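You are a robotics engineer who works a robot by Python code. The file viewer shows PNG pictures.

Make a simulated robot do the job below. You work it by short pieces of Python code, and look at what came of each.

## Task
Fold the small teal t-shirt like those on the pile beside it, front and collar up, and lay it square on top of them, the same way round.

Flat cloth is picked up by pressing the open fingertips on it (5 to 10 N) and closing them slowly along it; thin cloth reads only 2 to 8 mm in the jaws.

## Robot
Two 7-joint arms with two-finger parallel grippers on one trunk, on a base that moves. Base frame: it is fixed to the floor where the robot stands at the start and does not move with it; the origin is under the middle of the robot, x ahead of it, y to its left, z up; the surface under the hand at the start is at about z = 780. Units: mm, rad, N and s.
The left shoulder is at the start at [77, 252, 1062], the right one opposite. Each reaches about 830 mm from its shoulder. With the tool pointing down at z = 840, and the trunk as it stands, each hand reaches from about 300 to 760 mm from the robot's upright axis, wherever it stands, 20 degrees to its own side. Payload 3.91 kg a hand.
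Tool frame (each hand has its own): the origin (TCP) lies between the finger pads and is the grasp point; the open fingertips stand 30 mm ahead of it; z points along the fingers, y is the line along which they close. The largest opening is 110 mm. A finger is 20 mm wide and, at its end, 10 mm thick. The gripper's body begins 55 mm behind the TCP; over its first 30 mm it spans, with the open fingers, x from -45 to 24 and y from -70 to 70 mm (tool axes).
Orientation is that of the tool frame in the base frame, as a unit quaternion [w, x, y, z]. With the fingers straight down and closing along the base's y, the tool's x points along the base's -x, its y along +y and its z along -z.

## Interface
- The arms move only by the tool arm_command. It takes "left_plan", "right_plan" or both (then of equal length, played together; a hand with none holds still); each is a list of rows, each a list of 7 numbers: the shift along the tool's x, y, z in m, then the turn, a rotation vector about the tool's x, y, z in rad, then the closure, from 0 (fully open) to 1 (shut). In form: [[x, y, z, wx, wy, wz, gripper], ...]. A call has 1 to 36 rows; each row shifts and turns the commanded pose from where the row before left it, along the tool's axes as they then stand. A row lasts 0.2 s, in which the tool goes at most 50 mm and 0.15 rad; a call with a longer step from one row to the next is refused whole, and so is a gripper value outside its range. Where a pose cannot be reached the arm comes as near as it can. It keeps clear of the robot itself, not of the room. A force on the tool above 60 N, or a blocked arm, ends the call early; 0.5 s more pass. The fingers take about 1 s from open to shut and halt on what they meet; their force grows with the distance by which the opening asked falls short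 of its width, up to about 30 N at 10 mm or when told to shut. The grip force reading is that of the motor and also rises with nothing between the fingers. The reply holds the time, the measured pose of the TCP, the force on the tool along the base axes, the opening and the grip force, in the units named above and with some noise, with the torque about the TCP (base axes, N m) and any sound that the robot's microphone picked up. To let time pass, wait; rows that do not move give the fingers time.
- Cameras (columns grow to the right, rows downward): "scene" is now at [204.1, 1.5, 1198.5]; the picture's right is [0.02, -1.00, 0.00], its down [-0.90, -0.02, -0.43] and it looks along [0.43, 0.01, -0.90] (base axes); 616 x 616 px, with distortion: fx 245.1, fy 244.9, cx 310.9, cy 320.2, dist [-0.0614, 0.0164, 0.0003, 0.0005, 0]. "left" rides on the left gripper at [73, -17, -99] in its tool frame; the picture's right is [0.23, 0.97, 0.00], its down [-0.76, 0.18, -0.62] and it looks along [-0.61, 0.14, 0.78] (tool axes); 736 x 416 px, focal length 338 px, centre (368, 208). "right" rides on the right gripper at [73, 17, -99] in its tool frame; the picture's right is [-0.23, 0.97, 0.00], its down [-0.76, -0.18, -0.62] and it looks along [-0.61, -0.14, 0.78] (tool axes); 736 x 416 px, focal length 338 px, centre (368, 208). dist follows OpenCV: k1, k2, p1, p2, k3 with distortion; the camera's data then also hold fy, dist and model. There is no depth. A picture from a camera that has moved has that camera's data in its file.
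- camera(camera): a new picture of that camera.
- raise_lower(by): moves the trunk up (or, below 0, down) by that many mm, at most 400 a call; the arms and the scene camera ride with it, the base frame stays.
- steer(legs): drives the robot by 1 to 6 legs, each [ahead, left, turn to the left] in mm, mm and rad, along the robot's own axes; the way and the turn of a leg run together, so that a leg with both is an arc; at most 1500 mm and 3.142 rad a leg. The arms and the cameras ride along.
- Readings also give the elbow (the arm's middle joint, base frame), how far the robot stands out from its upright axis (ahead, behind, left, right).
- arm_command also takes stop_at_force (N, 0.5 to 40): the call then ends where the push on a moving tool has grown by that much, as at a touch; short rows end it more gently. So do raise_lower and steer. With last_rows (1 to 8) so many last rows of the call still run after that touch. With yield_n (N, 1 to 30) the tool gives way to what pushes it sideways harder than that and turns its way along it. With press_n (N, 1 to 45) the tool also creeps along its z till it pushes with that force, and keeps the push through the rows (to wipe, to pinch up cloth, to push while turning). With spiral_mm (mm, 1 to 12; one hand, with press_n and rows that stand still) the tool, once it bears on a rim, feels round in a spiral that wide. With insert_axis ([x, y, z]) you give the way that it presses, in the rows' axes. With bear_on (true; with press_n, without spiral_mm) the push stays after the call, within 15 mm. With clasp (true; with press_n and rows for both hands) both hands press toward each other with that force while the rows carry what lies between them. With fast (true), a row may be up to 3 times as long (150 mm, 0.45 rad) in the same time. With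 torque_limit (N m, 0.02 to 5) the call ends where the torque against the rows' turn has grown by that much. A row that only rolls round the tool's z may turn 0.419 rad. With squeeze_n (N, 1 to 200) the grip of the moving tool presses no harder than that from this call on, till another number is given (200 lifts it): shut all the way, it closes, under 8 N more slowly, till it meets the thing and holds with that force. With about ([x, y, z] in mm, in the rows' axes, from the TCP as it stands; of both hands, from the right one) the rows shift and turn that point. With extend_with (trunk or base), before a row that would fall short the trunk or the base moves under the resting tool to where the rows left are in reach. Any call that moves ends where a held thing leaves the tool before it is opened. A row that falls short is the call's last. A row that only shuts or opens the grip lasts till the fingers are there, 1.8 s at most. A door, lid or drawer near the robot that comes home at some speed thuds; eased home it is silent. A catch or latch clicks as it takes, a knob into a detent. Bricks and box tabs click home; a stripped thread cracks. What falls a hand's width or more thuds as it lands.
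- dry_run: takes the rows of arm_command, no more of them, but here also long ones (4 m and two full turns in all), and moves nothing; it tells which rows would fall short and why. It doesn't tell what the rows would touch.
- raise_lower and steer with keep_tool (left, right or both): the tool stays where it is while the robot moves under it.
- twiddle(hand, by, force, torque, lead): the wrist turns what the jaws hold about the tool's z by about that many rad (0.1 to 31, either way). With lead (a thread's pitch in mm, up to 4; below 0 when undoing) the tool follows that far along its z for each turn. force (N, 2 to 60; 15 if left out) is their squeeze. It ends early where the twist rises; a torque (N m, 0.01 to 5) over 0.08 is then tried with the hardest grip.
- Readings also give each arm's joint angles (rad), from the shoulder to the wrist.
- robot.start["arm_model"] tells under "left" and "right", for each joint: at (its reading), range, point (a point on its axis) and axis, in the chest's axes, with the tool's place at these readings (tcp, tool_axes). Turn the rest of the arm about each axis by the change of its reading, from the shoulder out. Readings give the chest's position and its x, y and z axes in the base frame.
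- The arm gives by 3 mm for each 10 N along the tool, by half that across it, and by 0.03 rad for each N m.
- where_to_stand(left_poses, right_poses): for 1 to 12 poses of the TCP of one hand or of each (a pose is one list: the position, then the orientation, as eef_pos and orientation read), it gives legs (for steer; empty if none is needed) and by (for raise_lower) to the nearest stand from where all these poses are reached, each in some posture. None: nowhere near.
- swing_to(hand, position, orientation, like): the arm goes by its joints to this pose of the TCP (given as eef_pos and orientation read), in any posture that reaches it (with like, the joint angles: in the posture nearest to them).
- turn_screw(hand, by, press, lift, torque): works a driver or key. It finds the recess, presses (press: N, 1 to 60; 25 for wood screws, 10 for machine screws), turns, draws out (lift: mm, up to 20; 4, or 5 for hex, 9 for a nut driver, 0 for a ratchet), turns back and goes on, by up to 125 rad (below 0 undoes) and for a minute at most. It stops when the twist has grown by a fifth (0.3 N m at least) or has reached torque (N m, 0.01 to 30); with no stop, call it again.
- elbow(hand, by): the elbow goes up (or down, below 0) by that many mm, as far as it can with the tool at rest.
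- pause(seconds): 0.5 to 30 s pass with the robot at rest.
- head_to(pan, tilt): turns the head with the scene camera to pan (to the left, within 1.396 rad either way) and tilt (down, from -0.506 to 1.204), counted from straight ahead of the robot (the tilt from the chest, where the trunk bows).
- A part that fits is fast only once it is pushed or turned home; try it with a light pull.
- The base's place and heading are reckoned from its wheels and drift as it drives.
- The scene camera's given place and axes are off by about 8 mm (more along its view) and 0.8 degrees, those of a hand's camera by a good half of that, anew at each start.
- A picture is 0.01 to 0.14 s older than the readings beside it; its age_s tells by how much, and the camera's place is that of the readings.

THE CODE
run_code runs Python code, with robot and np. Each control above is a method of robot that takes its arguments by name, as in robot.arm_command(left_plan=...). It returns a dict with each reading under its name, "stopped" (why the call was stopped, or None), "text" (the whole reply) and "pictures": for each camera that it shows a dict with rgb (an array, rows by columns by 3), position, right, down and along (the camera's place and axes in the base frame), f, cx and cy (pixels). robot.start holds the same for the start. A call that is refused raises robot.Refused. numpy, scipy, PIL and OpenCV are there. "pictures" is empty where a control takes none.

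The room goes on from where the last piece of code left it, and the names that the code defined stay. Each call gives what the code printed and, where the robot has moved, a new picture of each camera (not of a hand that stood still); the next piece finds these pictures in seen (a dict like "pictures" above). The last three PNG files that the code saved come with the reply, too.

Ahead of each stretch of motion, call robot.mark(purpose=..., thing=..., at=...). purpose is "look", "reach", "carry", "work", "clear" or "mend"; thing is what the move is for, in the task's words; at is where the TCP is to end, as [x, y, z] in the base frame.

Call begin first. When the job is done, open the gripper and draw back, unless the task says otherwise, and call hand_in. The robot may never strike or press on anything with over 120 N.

Request:
begin()

```text
The code runs in /workdir/runs/start0.
time_s: 0.0
left_eef_pos: [389.0, 187.0, 1105.6]
left_orientation: [0.002, -0.002, 1.0, -0.003]
left_ft_force: [0.0, 0.0, 0.0]
left_moment: [0.0, 0.0, 0.0]
left_width: 109.9
left_grip_force: 0.1
left_joint angles: [2.438, 0.735, -1.155, 2.009, 2.079, -1.998, 1.44]
left_elbow: [325.9, 455.0, 1153.1]
right_eef_pos: [533.5, -271.8, 1032.1]
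right_orientation: [-0.004, 0.002, 1.0, -0.001]
right_ft_force: [0.0, 0.0, 0.0]
right_moment: [0.0, 0.0, 0.0]
right_width: 109.9
right_grip_force: 0.1
right_joint angles: [2.204, 0.773, -1.185, 1.616, -1.487, 2.009, -2.265]
right_elbow: [332.8, -465.0, 1090.9]
trunk travel left (down, up): [-325.0, 189.0]
robot x, y, heading: [-1.0, -2.9, 0.002]
stands out: [590.0, 310.0, 530.0, 540.0]
chest position: [60.0, -0.1, 1072.8]
chest axes: [[0.8457, 0.0, -0.5337], [0.0, 1.0, 0.0], [0.5337, 0.0, 0.8457]]
head pan, tilt: [0.023, 1.131]
at 0 s; pictures: scene, right, left
```

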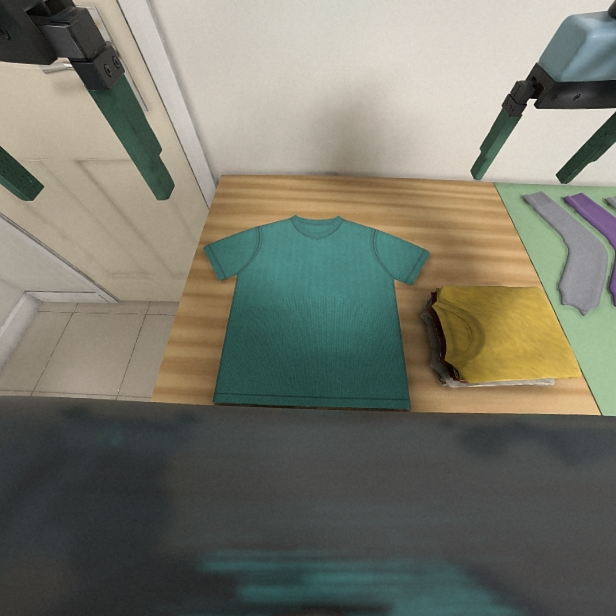

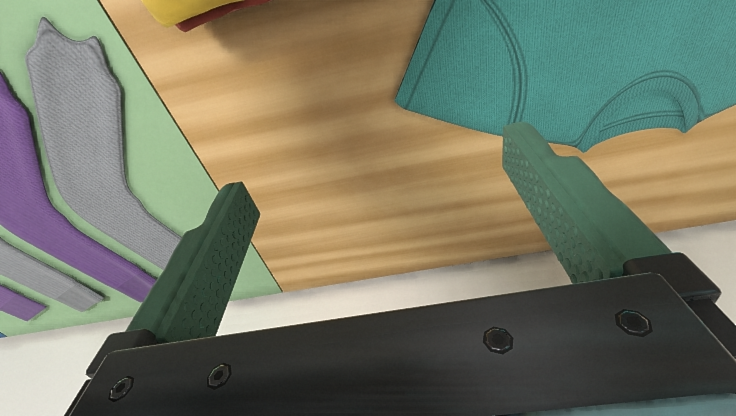

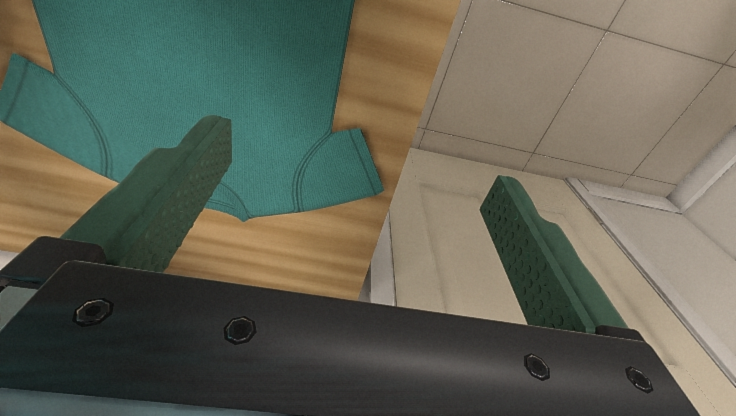

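```python
from PIL import Image
import cv2, json
print(robot.start.keys())
P=robot.start['pictures']
for k,v in P.items():
    print(k,{a:(b if a!='rgb' else b.shape) for a,b in v.items()})
print(robot.start['arm_model'])
print(robot.start['text'])
im=Image.fromarray(P['scene']['rgb'])
im.crop((400,260,616,420)).resize((1296,960),Image.LANCZOS).save('a.png')
im.crop((140,160,460,430)).resize((1280,1080),Image.LANCZOS).save('b.png')
```

```text
dict_keys(['stopped', 'text', 'time_s', 'left_eef_pos', 'left_orientation', 'left_ft_force', 'left_moment', 'left_width', 'left_grip_force', 'left_joint angles', 'left_elbow', 'right_eef_pos', 'right_orientation', 'right_ft_force', 'right_moment', 'right_width', 'right_grip_force', 'right_joint angles', 'right_elbow', 'trunk travel left (down, up)', 'robot x, y, heading', 'stands out', 'chest position', 'chest axes', 'head pan, tilt', 'pictures', 'arm_model'])
scene {'position': array([ 204.1,    1.5, 1198.5]), 'right': array([ 0.0233, -0.9997,  0.    ]), 'down': array([-0.9046, -0.0211, -0.4257]), 'along': array([ 0.4255,  0.0099, -0.9049]), 'f': 245.1, 'cx': 310.9, 'cy': 320.2, 'fy': 244.9, 'dist': array([-0.0614,  0.0164,  0.0003,  0.0005,  0.    ]), 'model': 'radial', 'age_s': 0.135, 'rgb': (616, 616, 3)}
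right {'position': array([ 461.5, -253.9, 1130.8]), 'right': array([ 0.2302,  0.9731, -0.0025]), 'down': array([ 0.7668, -0.1798,  0.6162]), 'along': array([ 0.5991, -0.1438, -0.7876]), 'f': 337.9, 'cx': 368.0, 'cy': 208.0, 'age_s': 0.104, 'rgb': (416, 736, 3)}
left {'position': array([ 315.4,  171.7, 1204.7]), 'right': array([-0.2301,  0.9732, -0.0058]), 'down': array([0.7591, 0.1832, 0.6246]), 'along': array([ 0.6089,  0.1392, -0.7809]), 'f': 337.9, 'cx': 368.0, 'cy': 208.0, 'age_s': 0.135, 'rgb': (416, 736, 3)}
{'left': {'at': [2.43857, 0.73531, -1.15576, 2.0094, 2.07816, -1.99788, 1.43955], 'range': [[-1.15192, 2.96706], [-0.40143, 2.56563], [-2.56563, 2.56563], [0.03491, 2.51327], [-2.86234, 2.86234], [-2.00713, 2.00713], [-3.00197, 3.00197]], 'point': [[20.0, 182.0, 0.0], [20.0, 252.0, 0.0], [67.9, 319.0, 56.5], [182.3, 454.9, 210.2], [184.4, 376.0, 276.1], [158.7, 188.2, 363.8], [188.2, 187.8, 317.4]], 'axis': [[0.0, -1.0, 0.0], [-0.7628, 0.0, 0.6466], [-0.4795, -0.6708, -0.5658], [0.873, -0.2991, -0.3853], [0.1229, 0.8993, -0.4198], [-0.8367, -0.1336, -0.5311], [-0.5366, 0.0065, 0.8438]], 'slides': [False, False, False, False, False, False, False], 'tcp': [260.6, 187.0, 203.4], 'tool_axes': [[-0.8438, -0.0028, -0.5366], [0.0011, 1.0, -0.007], [0.5366, -0.0065, -0.8438]]}, 'right': {'at': [2.20383, 0.77353, -1.18438, 1.61652, -1.48789, 2.0094, -2.26596], 'range': [[-1.15192, 2.96706], [-0.40143, 2.56563], [-2.56563, 2.56563], [0.03491, 2.51327], [-2.86234, 2.86234], [-2.00713, 2.00713], [-3.00197, 3.00197]], 'point': [[20.0, -182.0, 0.0], [20.0, -252.0, 0.0], [77.6, -321.8, 42.3], [221.0, -464.6, 161.4], [265.4, -416.4, 240.6], [322.3, -271.5, 379.9], [351.2, -271.6, 333.1]], 'axis': [[0.0, -1.0, 0.0], [0.5915, 0.0, -0.8063], [0.5769, -0.6986, 0.4232], [-0.7602, -0.2696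, 0.5911], [0.2722, 0.6939, 0.6666], [-0.6509, 0.643, -0.4036], [0.5261, -0.0013, -0.8504]], 'slides': [False, False, False, False, False, False, False], 'tcp': [422.2, -271.7, 218.3], 'tool_axes': [[-0.8504, 0.0032, -0.5261], [0.0034, 1.0, 0.0006], [0.5261, -0.0013, -0.8504]]}}
time_s: 0.0
left_eef_pos: [389.0, 187.0, 1105.6]
left_orientation: [0.002, -0.002, 1.0, -0.003]
left_ft_force: [0.0, 0.0, 0.0]
left_moment: [0.0, 0.0, 0.0]
left_width: 109.9
left_grip_force: 0.1
left_joint angles: [2.438, 0.735, -1.155, 2.009, 2.079, -1.998, 1.44]
left_elbow: [325.9, 455.0, 1153.1]
right_eef_pos: [533.5, -271.8, 1032.1]
right_orientation: [-0.004, 0.002, 1.0, -0.001]
right_ft_force: [0.0, 0.0, 0.0]
right_moment: [0.0, 0.0, 0.0]
right_width: 109.9
right_grip_force: 0.1
right_joint angles: [2.204, 0.773, -1.185, 1.616, -1.487, 2.009, -2.265]
right_elbow: [332.8, -465.0, 1090.9]
trunk travel left (down, up): [-325.0, 189.0]
robot x, y, heading: [-1.0, -2.9, 0.002]
stands out: [590.0, 310.0, 530.0, 540.0]
chest position: [60.0, -0.1, 1072.8]
chest axes: [[0.8457, 0.0, -0.5337], [0.0, 1.0, 0.0], [0.5337, 0.0, 0.8457]]
head pan, tilt: [0.023, 1.131]
at 0 s; pictures: a.png, b.png
```

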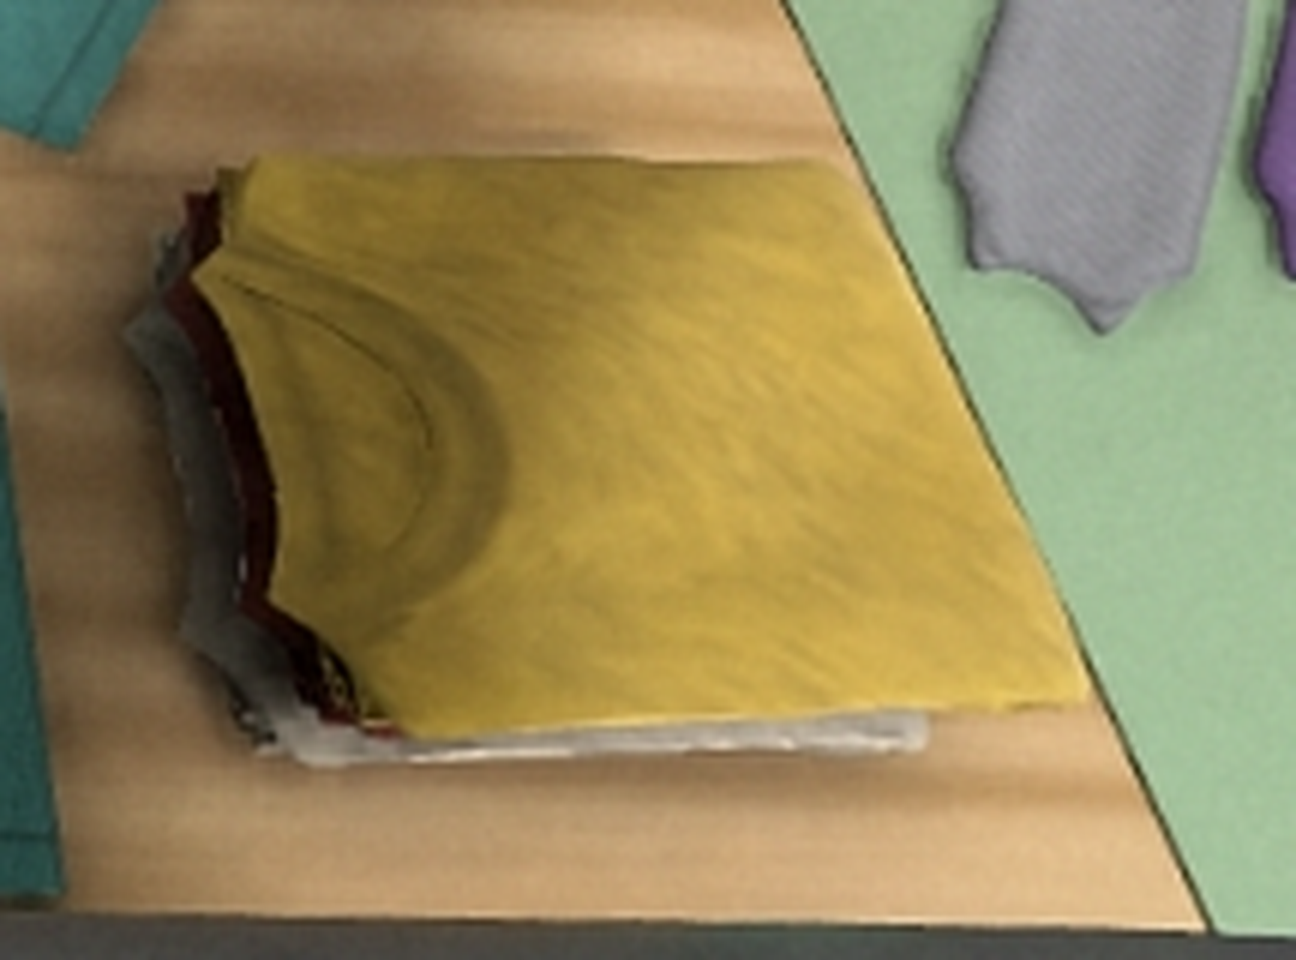

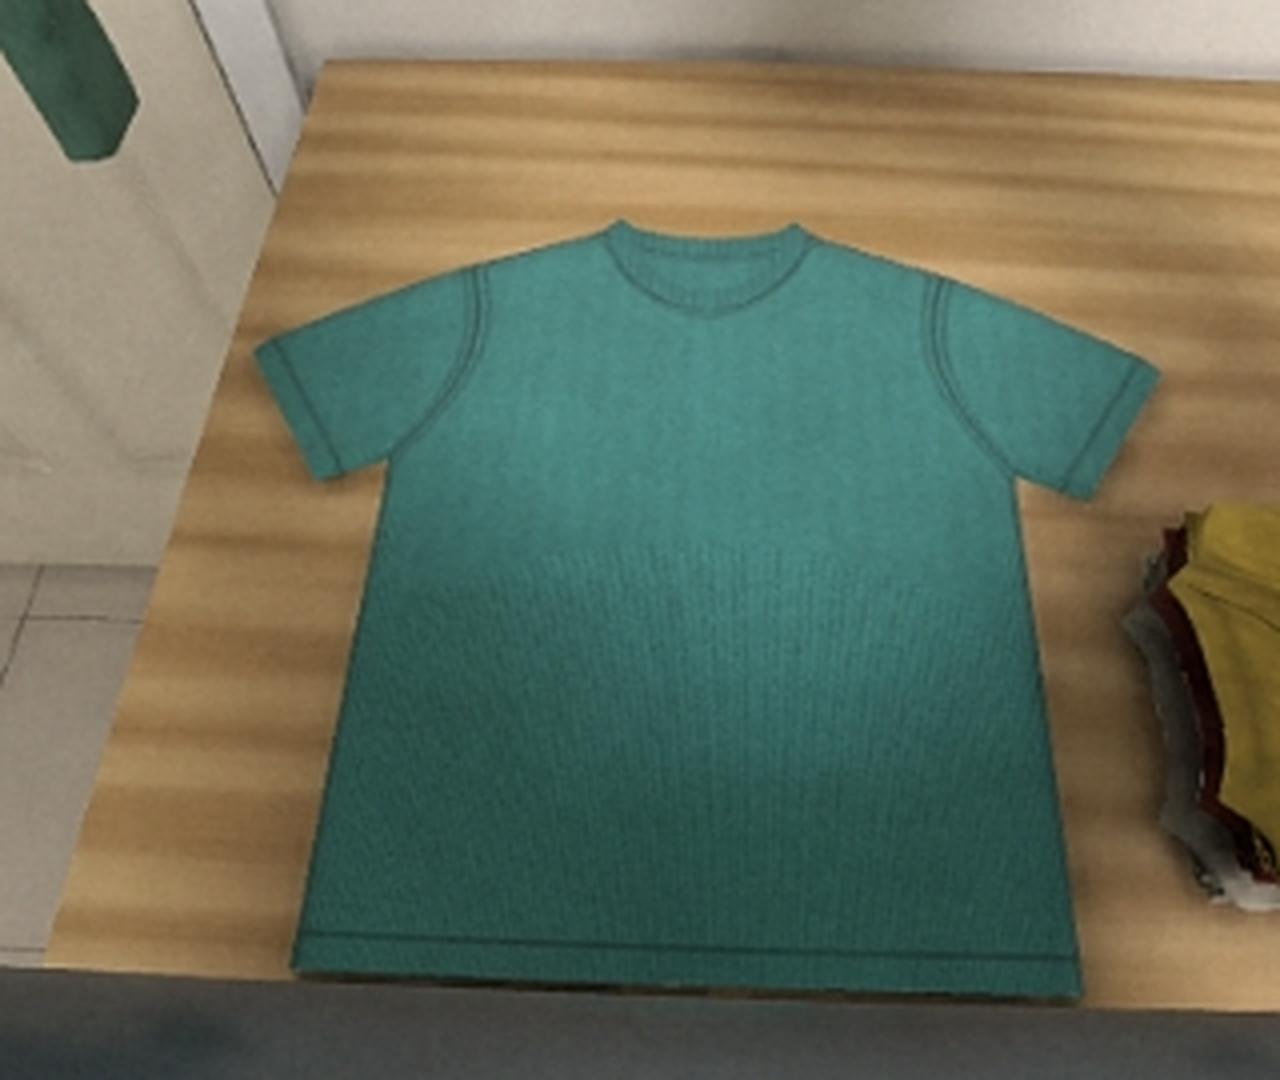

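```python
def proj(c,pts):
    pts=np.asarray(pts,float); d=pts-np.array(c['position'])
    x=d@c['right'];y=d@c['down'];z=d@c['along']
    x=x/z;y=y/z
    if 'dist' in c and c['dist'] is not None:
        k1,k2,p1,p2,k3=c['dist'];r2=x*x+y*y
        f=1+k1*r2+k2*r2*r2+k3*r2**3
        x,y=x*f+2*p1*x*y+p2*(r2+2*x*x),y*f+p1*(r2+2*y*y)+2*p2*x*y
    u=c['f']*x+c['cx'];v=c.get('fy',c['f'])*y+c['cy']
    u=np.where(z>1,u,-1e4)
    return np.stack([u,v],-1)
def ray(c,u,v):
    if 'dist' in c and c['dist'] is not None:
        K=np.array([[c['f'],0,c['cx']],[0,c.get('fy',c['f']),c['cy']],[0,0,1]])
        x,y=cv2.undistortPoints(np.array([[[u,v]]],float),K,np.array(c['dist']))[0,0]
    else: x,y=(u-c['cx'])/c['f'],(v-c['cy'])/c['f']
    d=x*np.array(c['right'])+y*np.array(c['down'])+np.array(c['along'])
    return d/np.linalg.norm(d)
def bp(c,u,v,z=780):
    d=ray(c,u,v);p=np.array(c['position']);return p+d*(z-p[2])/d[2]
def tri(*obs):
    A=np.zeros((3,3));b=np.zeros(3)
    for c,u,v in obs:
        d=ray(c,u,v);M=np.eye(3)-np.outer(d,d);A+=M;b+=M@np.array(c['position'])
    p=np.linalg.solve(A,b)
    return p,[round(float(np.linalg.norm(np.cross(p-np.array(c['position']),ray(c,u,v)))),1) for c,u,v in obs]
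def top(c,z=780,xr=(200,780),yr=(-520,320),s=1.5,name=None,grid=50):
    xs=np.arange(xr[1],xr[0],-1/s);ys=np.arange(yr[1],yr[0],-1/s)
    X,Y=np.meshgrid(xs,ys,indexing='ij')
    uv=proj(c,np.stack([X,Y,np.full_like(X,z)],-1)).astype(np.float32)
    o=cv2.remap(c['rgb'],uv[...,0],uv[...,1],cv2.INTER_CUBIC)
    if grid:
        o2=o.copy()
        for x in range(int(np.ceil(xr[0]/grid)*grid),xr[1],grid):
            r=int((xr[1]-x)*s);cv2.line(o2,(0,r),(o.shape[1],r),(255,255,255),1)
        for y in range(int(np.ceil(yr[0]/grid)*grid),yr[1],grid):
            r=int((yr[1]-y)*s);cv2.line(o2,(r,0),(r,o.shape[0]),(255,255,255),1)
        o=cv2.addWeighted(o,.7,o2,.3,0)
        for x in range(int(np.ceil(xr[0]/grid)*grid),xr[1],grid):
            r=int((xr[1]-x)*s);cv2.putText(o,str(x),(2,r-2),0,.45,(255,0,0),1)
        for y in range(int(np.ceil(yr[0]/grid)*grid),yr[1],grid):
            r=int((yr[1]-y)*s);cv2.putText(o,str(y),(r+2,12),0,.45,(255,0,0),1)
    if name: Image.fromarray(o).save(name)
    return o
top(P['scene'],name='a.png');top(P['right'],name='b.png');top(P['left'],name='c.png')
S=P['scene']
for n,(u,v) in dict(hemL=(293,970),hemR=(1082,997),pitL=(388,460),pitR=(1016,478),slLlo=(320,481),slLhi=(254,352),slRlo=(1090,501),slRhi=(1160,372),neckL=(622,219),neckR=(797,224),shL=(478,265),shR=(940,276),tabFL=(326,60),tabNL=(45,965)).items():
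    print(n,bp(S,140+u/4-.5+.125,160+v/4-.5+.125).round(0))
```

```text
hemL [247. 165. 780.]
hemR [ 244. -160.  780.]
pitL [502. 163. 780.]
pitR [ 499. -163.  780.]
slLlo [489. 197. 780.]
slLhi [575. 251. 780.]
slRlo [ 486. -199.  780.]
slRhi [ 572. -253.  780.]
neckL [681.  51. 780.]
neckR [680. -54. 780.]
shL [642. 133. 780.]
shR [ 640. -136.  780.]
tabFL [834. 261. 780.]
tabNL [245. 271. 780.]
at 0 s; pictures: a.png, b.png, c.png
```

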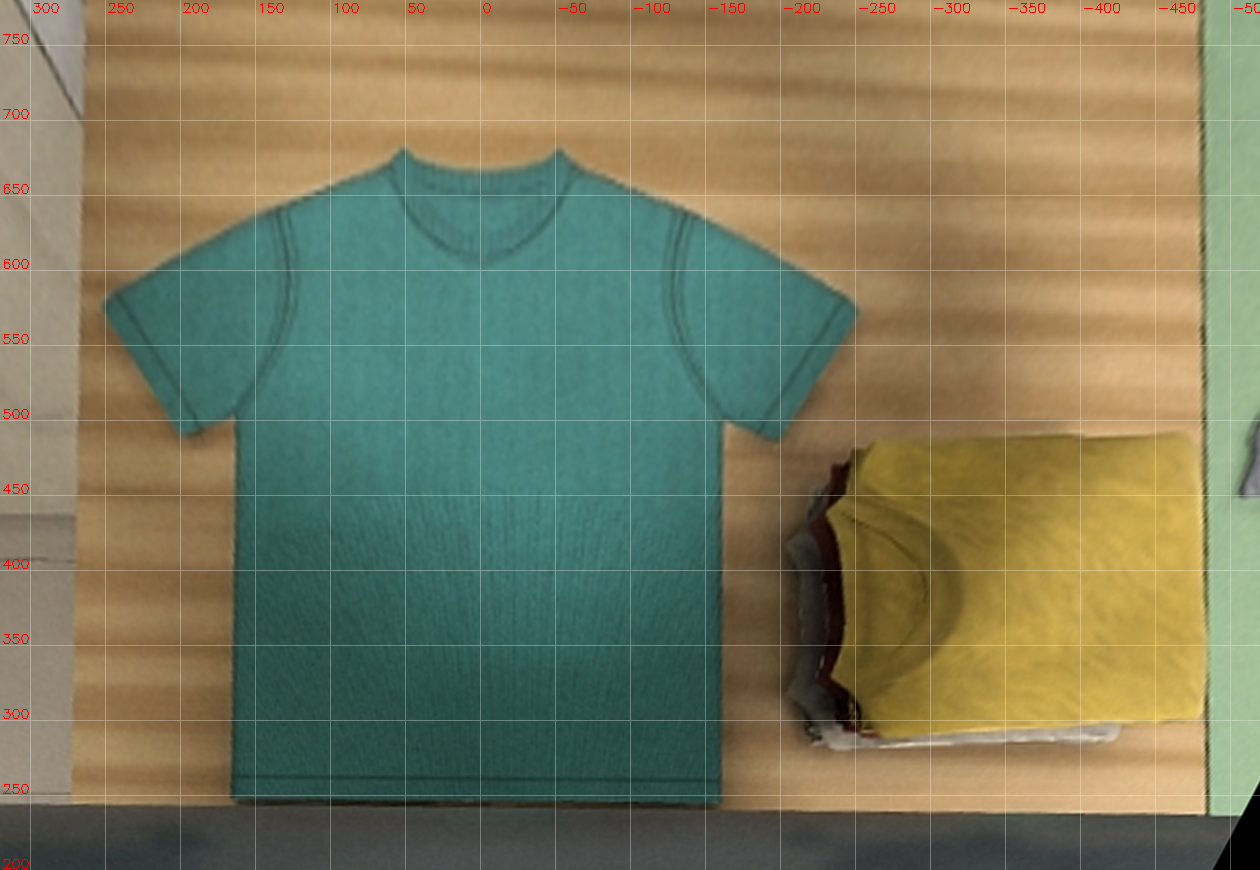

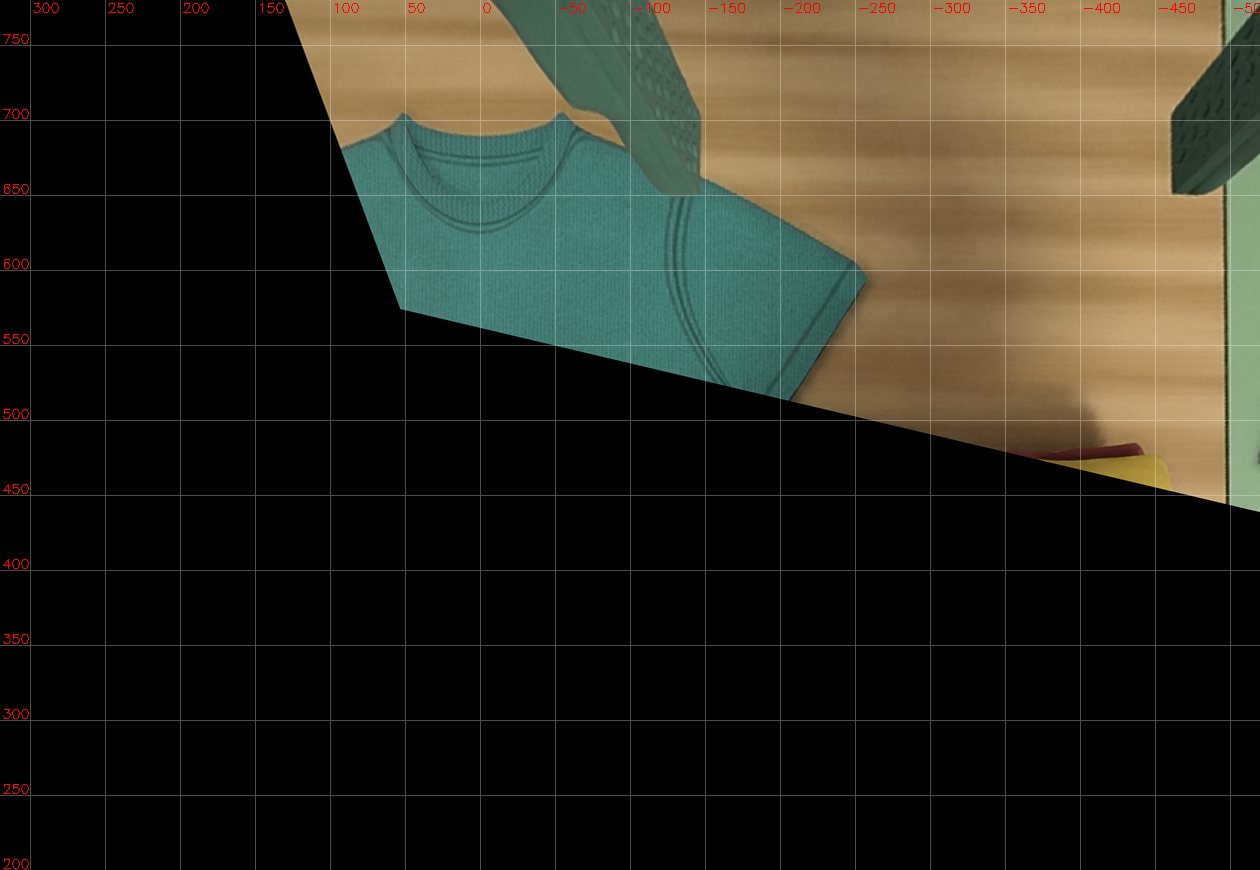

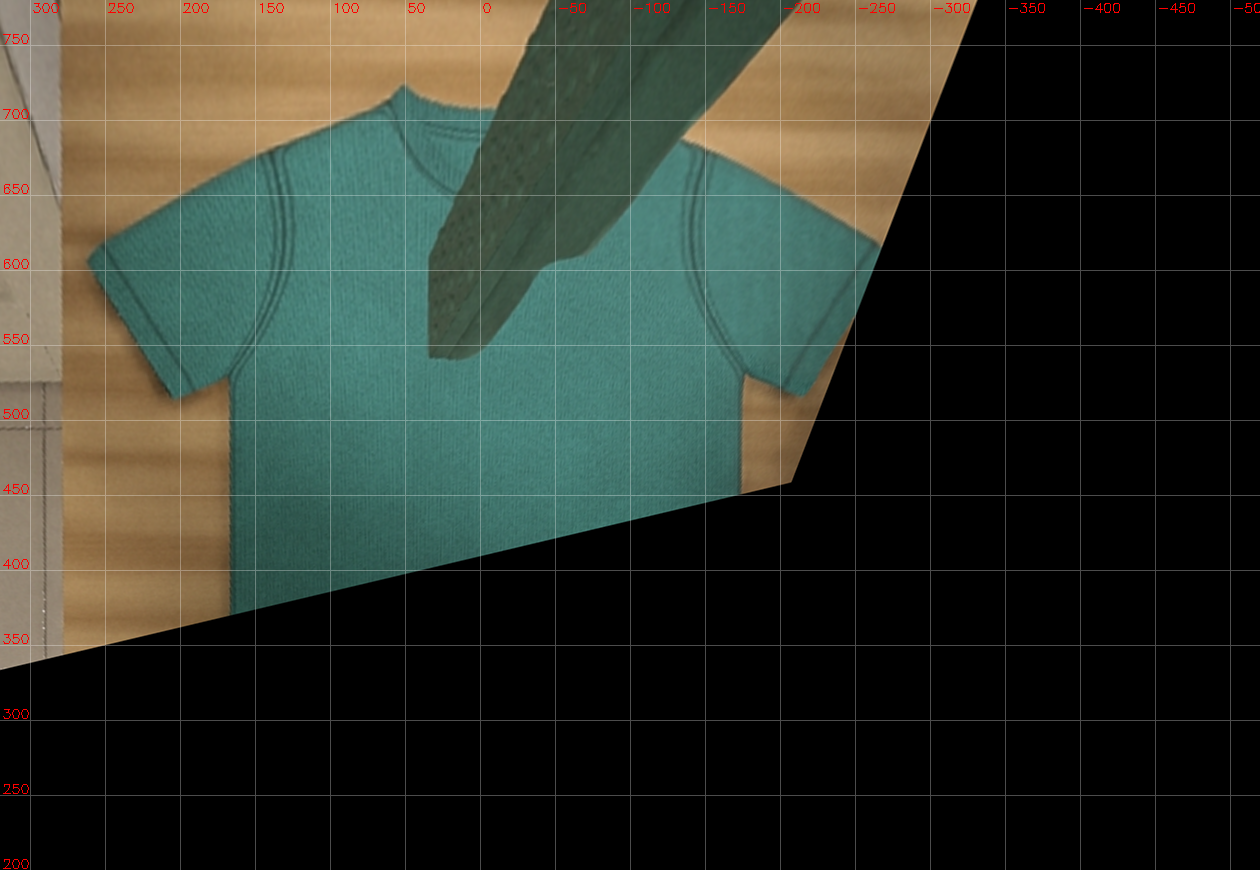

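```python
def px(c,x,y,z=780): return proj(c,[x,y,z])
def tp(u,v,s=1.5): return (780-v/s,320-u/s)
Lc,Rc=P['left'],P['right']
pts={'neckL':[(S,403,149),(Rc,403,113),(Lc,403,85)],'neckR':[(S,560,149),(Rc,562,112)],'slRhi':[(S,858,311),(Rc,867,279)],'slLhi':[(S,103,305),(Lc,87,260)],'slLlo':[(S,184,436),(Lc,173,399)],'pitL':[(S,235,416),(Lc,229,376)],'pitR':[(S,724,421),(Lc,745,374)],'slRlo':[(S,779,441),(Lc,803,396)]}
for n,o in pts.items():
    ob=[(c,*px(c,*tp(u,v))) for c,u,v in o]
    print(n,*tri(*ob))
Image.fromarray(Rc['rgb']).crop((540,40,736,180)).resize((1176,840),Image.LANCZOS).save('a.png')
top(Rc,xr=(590,730),yr=(-100,100),s=6,name='b.png',grid=0)
top(S,xr=(260,510),yr=(-500,-180),s=4,name='c.png',grid=0)
```

```text
neckL [708.36629925  53.67029395 774.83985506] [14.5, 1.8, 14.4]
neckR [706.57070137 -52.77478545 766.3415837 ] [7.5, 7.5]
slRhi [ 596.88472532 -261.95753107  759.01194534] [6.0, 6.0]
slLhi [623.17141703 273.43244454 740.53597889] [9.6, 9.6]
slLlo [521.59642854 210.86498892 745.81555671] [8.5, 8.5]
pitL [533.07572871 171.25974666 752.59436332] [9.9, 9.9]
pitR [ 522.76217746 -174.84591488  768.53568106] [13.4, 13.4]
slRlo [ 507.37944282 -212.30869156  770.29646539] [13.2, 13.2]
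at 0 s; pictures: a.png, b.png, c.png
```

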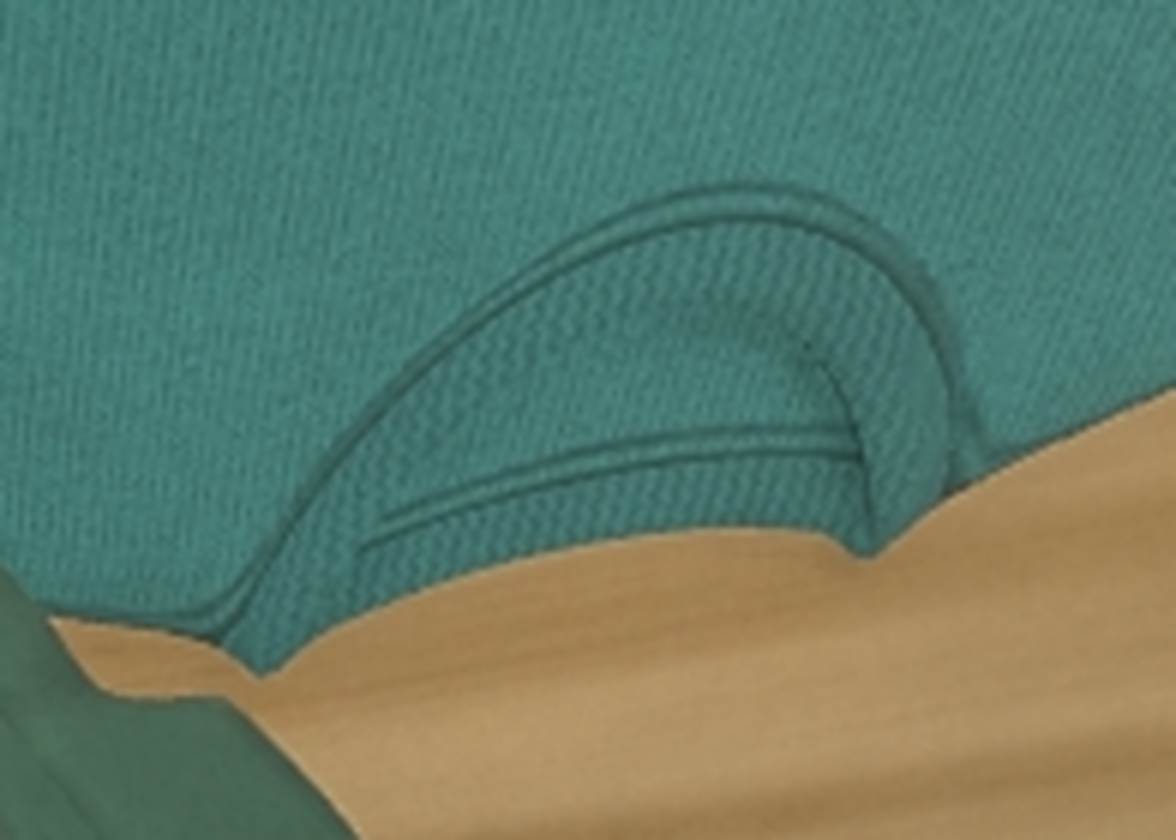

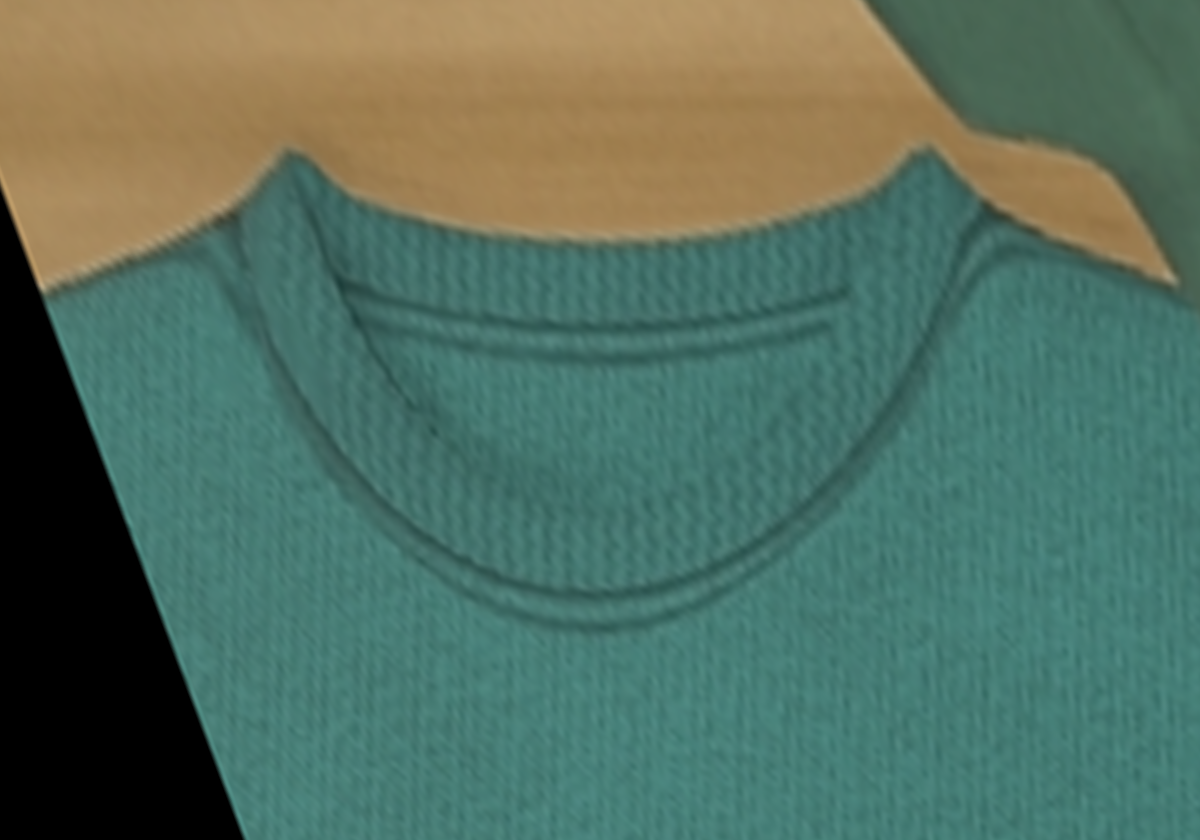

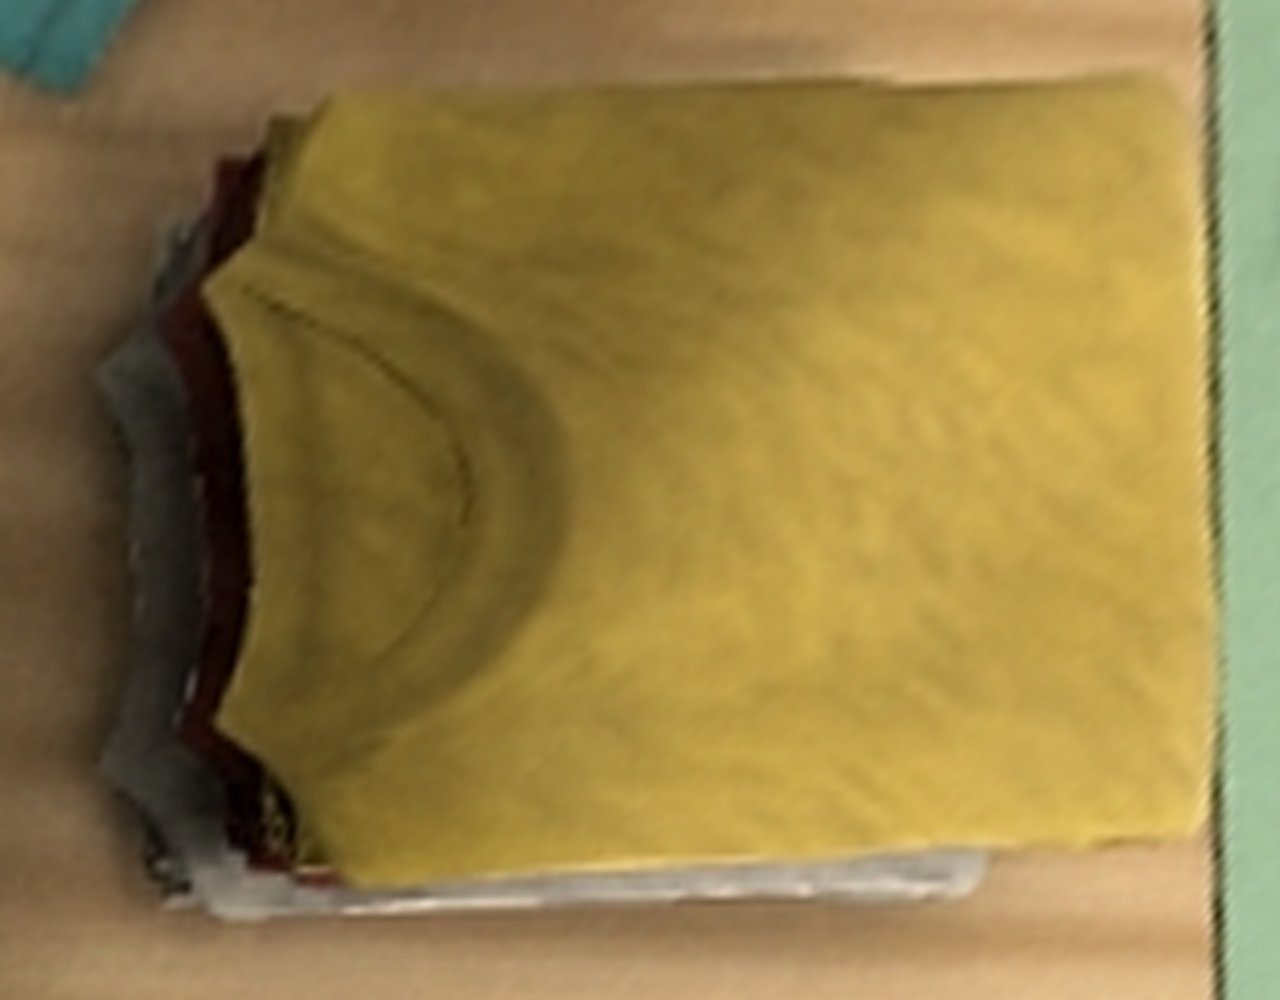

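```python
from scipy.spatial.transform import Rotation as Rot
def q2R(q): return Rot.from_quat([q[1],q[2],q[3],q[0]]).as_matrix()
def R2q(R):
    q=Rot.from_matrix(R).as_quat();return [q[3],q[0],q[1],q[2]]
st=robot.start
def tips(st,h):
    p=np.array(st[h+'_eef_pos']);R=q2R(st[h+'_orientation']);w=st[h+'_width']/2
    return np.array([p+R@np.array([x,s*(w+t),30]) for s in(1,-1) for x,t in((10,0),(-10,0),(-10,10),(10,10))])
def overlay(c,pts,box,sc):
    im=np.array(Image.fromarray(c['rgb']).crop(box).resize(((box[2]-box[0])*sc,(box[3]-box[1])*sc),Image.BICUBIC))
    for u,v in proj(c,pts):
        cv2.circle(im,(int((u+.5-box[0])*sc),int((v+.5-box[1])*sc)),3,(255,0,0),-1)
    return im
a=overlay(S,tips(st,'left'),(0,140,200,220),6);b=overlay(S,tips(st,'right'),(416,130,616,210),6)
Image.fromarray(np.vstack([a,b])).save('a.png')
a=overlay(Lc,tips(st,'left'),(170,90,570,250),3);b=overlay(Rc,tips(st,'right'),(170,90,570,250),3)
Image.fromarray(np.vstack([a,b])).save('b.png')
print(proj(S,tips(st,'left')).round(1),proj(S,tips(st,'right')).round(1))
```

```text
[[ 22.  184.8]
 [ 34.8 169.4]
 [ 23.3 169.3]
 [  9.8 184.7]
 [152.  182.9]
 [159.5 167.3]
 [171.1 167. ]
 [164.  182.6]] [[481.  169.3]
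 [476.7 160.3]
 [469.5 160. ]
 [473.7 168.9]
 [561.7 172.5]
 [555.3 163.4]
 [562.6 163.6]
 [569.2 172.7]]
at 0 s; pictures: a.png, b.png
```

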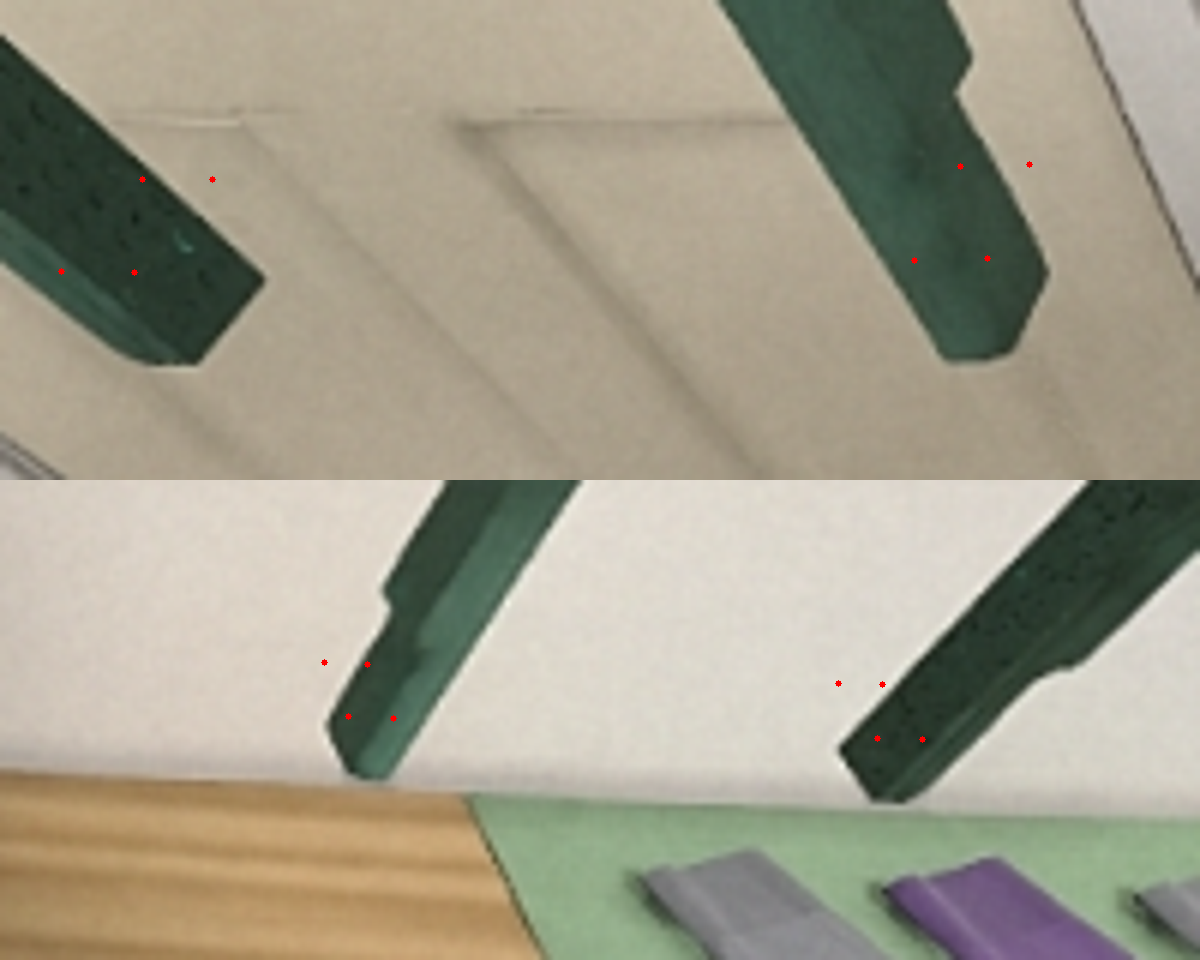

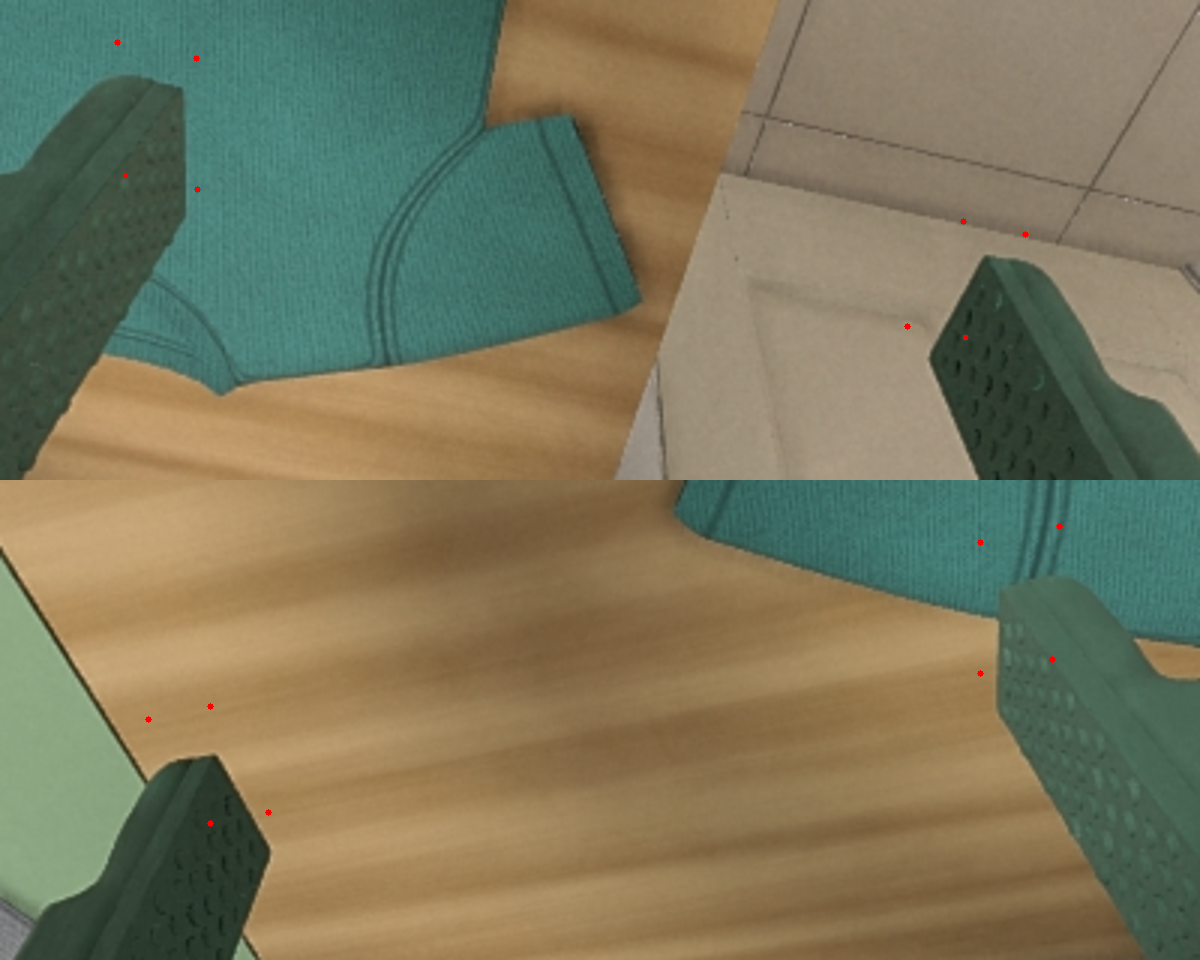

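```python
from scipy.optimize import least_squares
def corr(c,d):
    c=dict(c);M=np.stack([c['right'],c['down'],c['along']],1)
    c['position']=np.array(c['position'])+M@d[:3]
    M=M@Rot.from_rotvec(d[3:]).as_matrix()
    c['right'],c['down'],c['along']=M.T
    return c
def cp(u,v,o,sc): return (o[0]+u/sc-.5,o[1]+v/sc-.5)
tipobs=[('scene','left',(10,55),cp(200,365,(0,140),6)),('scene','left',(-10,55),cp(265,280,(0,140),6)),('scene','left',(10,-55),cp(947,361,(0,140),6)),
('scene','right',(10,55),cp(388,298,(416,130),6)),('scene','right',(10,-55),cp(875,321,(416,130),6)),('scene','right',(-10,-55),cp(839,270,(416,130),6)),
('left','left',(10,-55),cp(184,88,(170,90),3)),('left','left',(-10,-55),cp(186,215,(170,90),3)),('left','left',(10,55),cp(988,256,(170,90),3)),('left','left',(-10,55),cp(930,358,(170,90),3)),
('right','right',(10,-55),cp(216,275,(170,90),3)),('right','right',(-10,-55),cp(270,372,(170,90),3)),('right','right',(10,55),cp(1000,110,(170,90),3)),('right','right',(-10,55),cp(997,230,(170,90),3))]
nm={id(S):'scene',id(Lc):'left',id(Rc):'right'}
pobs={n:[(nm[id(c)],px(c,*tp(u,v))) for c,u,v in o] for n,o in pts.items()}
pobs['neckF']=[('scene',px(S,*tp(481,262))),('right',px(Rc,*tp(481,230)))]
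pobs['shL']=[('scene',px(S,*tp(281,207))),('left',px(Lc,*tp(280,148)))]
pobs['shR']=[('scene',px(S,*tp(684,210))),('left',px(Lc,*tp(698,146)))]
pobs['matF']=[('scene',cp(468,795-480,(416,130),6)),('right',(282.5,292))]
names=list(pobs)
def unpack(x): return {k:corr(P[k],x[6*i:6*i+6]) for i,k in enumerate(('scene','left','right'))}
def res(x):
    C=unpack(x);r=[]
    r+=list(x[0:3]/np.array([6,6,10]))+list(x[3:6]/0.012)
    for i in (1,2): r+=list(x[6*i:6*i+3]/4)+list(x[6*i+3:6*i+6]/0.009)
    off={'left':x[18:21],'right':x[21:24]};r+=list(x[18:24]/2.5)
    zt=x[24];r.append((zt-781)/3);tz=x[25];r.append((tz-30)/2)
    for k in ('left','right'): C[k]['position']=C[k]['position']+off[k]
    for cam,h,(a,b),uv in tipobs:
        p=np.array(st[h+'_eef_pos'])+off[h]+q2R(st[h+'_orientation'])@np.array([a,b,tz])
        r+=list((proj(C[cam],p)-uv)/1.0)
    for i,n in enumerate(names):
        p=[x[26+2*i],x[27+2*i],zt]
        for cam,uv in pobs[n]: r+=list((proj(C[cam],p)-uv)/0.8)
    return np.array(r)
x0=np.zeros(26+2*len(names));x0[24]=781;x0[25]=30
for i,n in enumerate(names): x0[26+2*i:28+2*i]=bp(S,*pobs[n][0][1])[:2]
sol=least_squares(res,x0,x_scale='jac');x=sol.x
np.set_printoptions(suppress=True,precision=3,linewidth=150)
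print(x[:18].reshape(3,6),x[18:26],sol.cost);print(sol.fun.round(1))
for i,n in enumerate(names):print(n,x[26+2*i:28+2*i].round(0))
CAL={k:x[6*i:6*i+6] for i,k in enumerate(('scene','left','right'))}
def cc(k,c): return corr(c,CAL[k])
top(cc('scene',S),name='a.png',z=x[24])
```

```text
[[ 0.99  -8.577 -4.261  0.01  -0.002 -0.009]
 [-1.961 -2.437  5.197  0.012  0.005  0.003]
 [-2.953 -6.647  0.481 -0.01   0.009  0.007]] [ -1.107  -0.387  -2.997  -0.131   0.53    2.061 781.088  28.073] 22.496096158911737
[ 0.2 -1.4 -0.4  0.9 -0.2 -0.7 -0.5 -0.6  1.3  1.3  0.6  0.4 -0.7 -1.7  0.1 -1.1  1.   0.7 -0.4 -0.2 -1.2 -0.1  0.2  0.8  0.  -1.  -0.9  0.6  0.7
 -0.7 -0.2  0.3  0.7 -0.  -0.2  0.1 -0.6 -0.6  0.1 -0.9  0.2  1.9 -0.  -1.5 -0.6  0.7 -0.5 -1.3  1.   0.8 -0.4 -1.2 -0.2  1.4  0.3 -0.3  0.2 -0.1
 -0.2  0.1  0.1  0.   0.1  0.   0.   1.1  0.1  0.4  0.1  0.2  0.   0.1 -0.3  0.1 -0.2  0.1  0.5 -0.1  0.3 -0.   0.2 -0.5  0.2 -0.3  0.2 -0.2  0.1
 -0.1 -0.1  0.2 -0.   0.   1.6 -0.4  1.1 -0.3 -1.2 -0.6 -0.7 -0.2 -0.4  0.2 -0.2  0.2]
neckL [705.  55.]
neckR [705. -52.]
slRhi [ 592. -256.]
slLhi [593. 259.]
slLlo [504. 203.]
pitL [518. 167.]
pitR [ 519. -166.]
slRlo [ 505. -203.]
neckF [626.   2.]
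shL [664. 136.]
shR [ 665. -135.]
matF [ 865. -493.]
at 0 s; pictures: a.png
```

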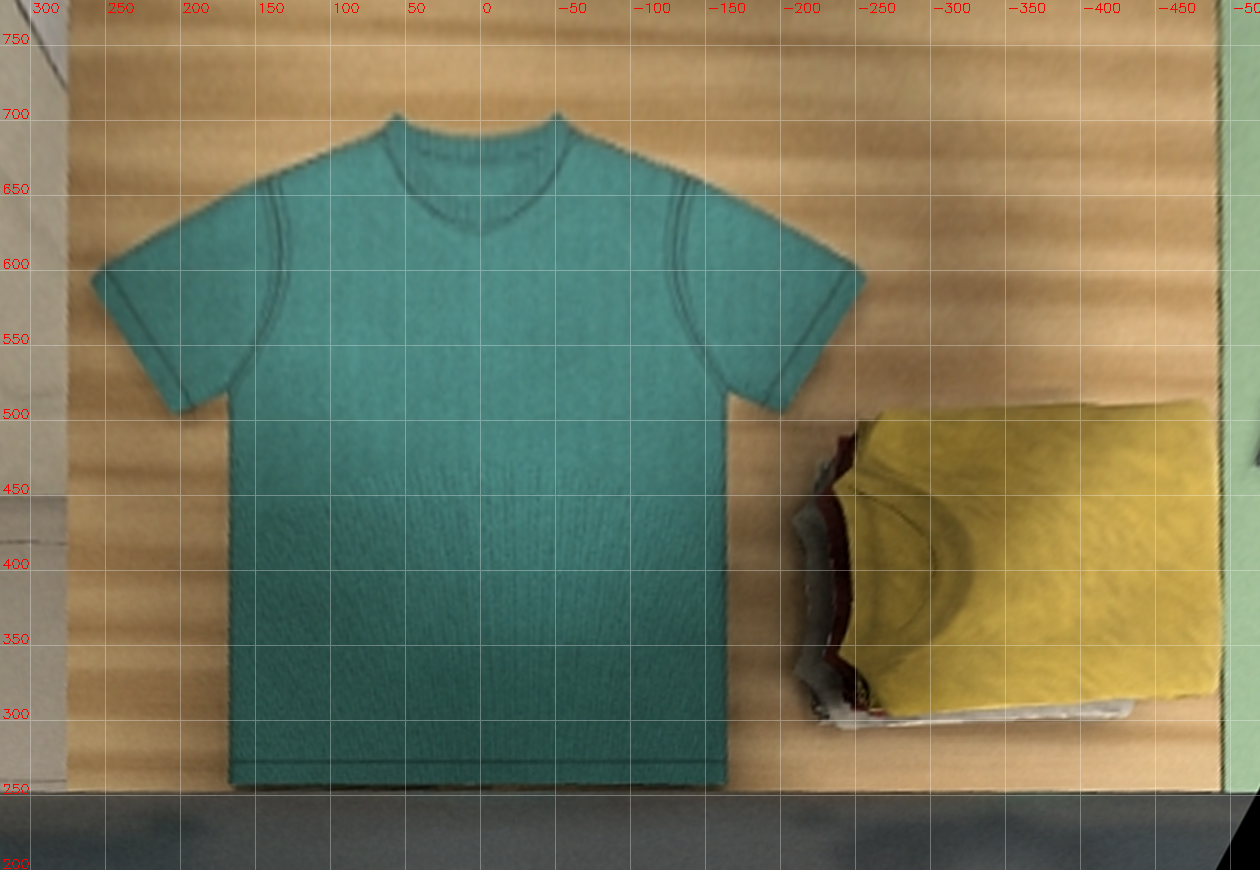

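```python
R0=np.array([[-1,0,0],[0,1,0],[0,0,-1.]])
def Rz(a): return Rot.from_euler('z',a,degrees=True).as_matrix()
def Ry(a): return Rot.from_euler('y',a,degrees=True).as_matrix()
def Rx(a): return Rot.from_euler('x',a,degrees=True).as_matrix()
def pose(tip,R): return (np.array(tip,float)-R[:,2]*30,R)
def pl(p): return [float(v) for v in list(p[0])+R2q(p[1])]
def cur(st,h): return (np.array(st[h+'_eef_pos']),q2R(st[h+'_orientation']))
def rows(p0,ps,gs):
    out=[];p,R=p0
    if np.isscalar(gs): gs=[gs]*len(ps)
    for (q,Q),g in zip(ps,gs):
        out.append([float(v) for v in list(R.T@(q-p)/1000)+list(Rot.from_matrix(R.T@Q).as_rotvec())+[g]]);p,R=q,Q
    return out
far=pose((665,87,780),R0);near=pose((272,87,780),R0)
for nmx,(a,b) in {'Lfar':(far,near),'Lnear':(near,far)}.items():
    r=robot.dry_run(left_plan=rows(cur(st,'left'),[a],0.5),right_plan=rows(cur(st,'right'),[b],0.5));print(nmx,r['text'])
    r=robot.where_to_stand(left_poses=[pl(a)],right_poses=[pl(b)]);print(r['text'])
```

```text
Lfar every row is in reach
legs: [[0.0, 0.0, -0.262]]
by: 0.0
Lnear right hand would fall short: row 1 (row 1: the arm would meet the robot's body; short by 64.0 mm and 0.0 rad; no clear posture reaches the last pose from here; it does with the base 100.0 mm ahead and 0.0 to the left; it does with the tool turned by [0.367, -0.367, 0.0] rad about the base axes; with extend_with the robot looks for a place from which the rows are in reach)
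legs: [[75.0, -75.0, 0.0], [0.0, 0.0, 0.524]]
by: 0.0
at 0 s; pictures: scene
```

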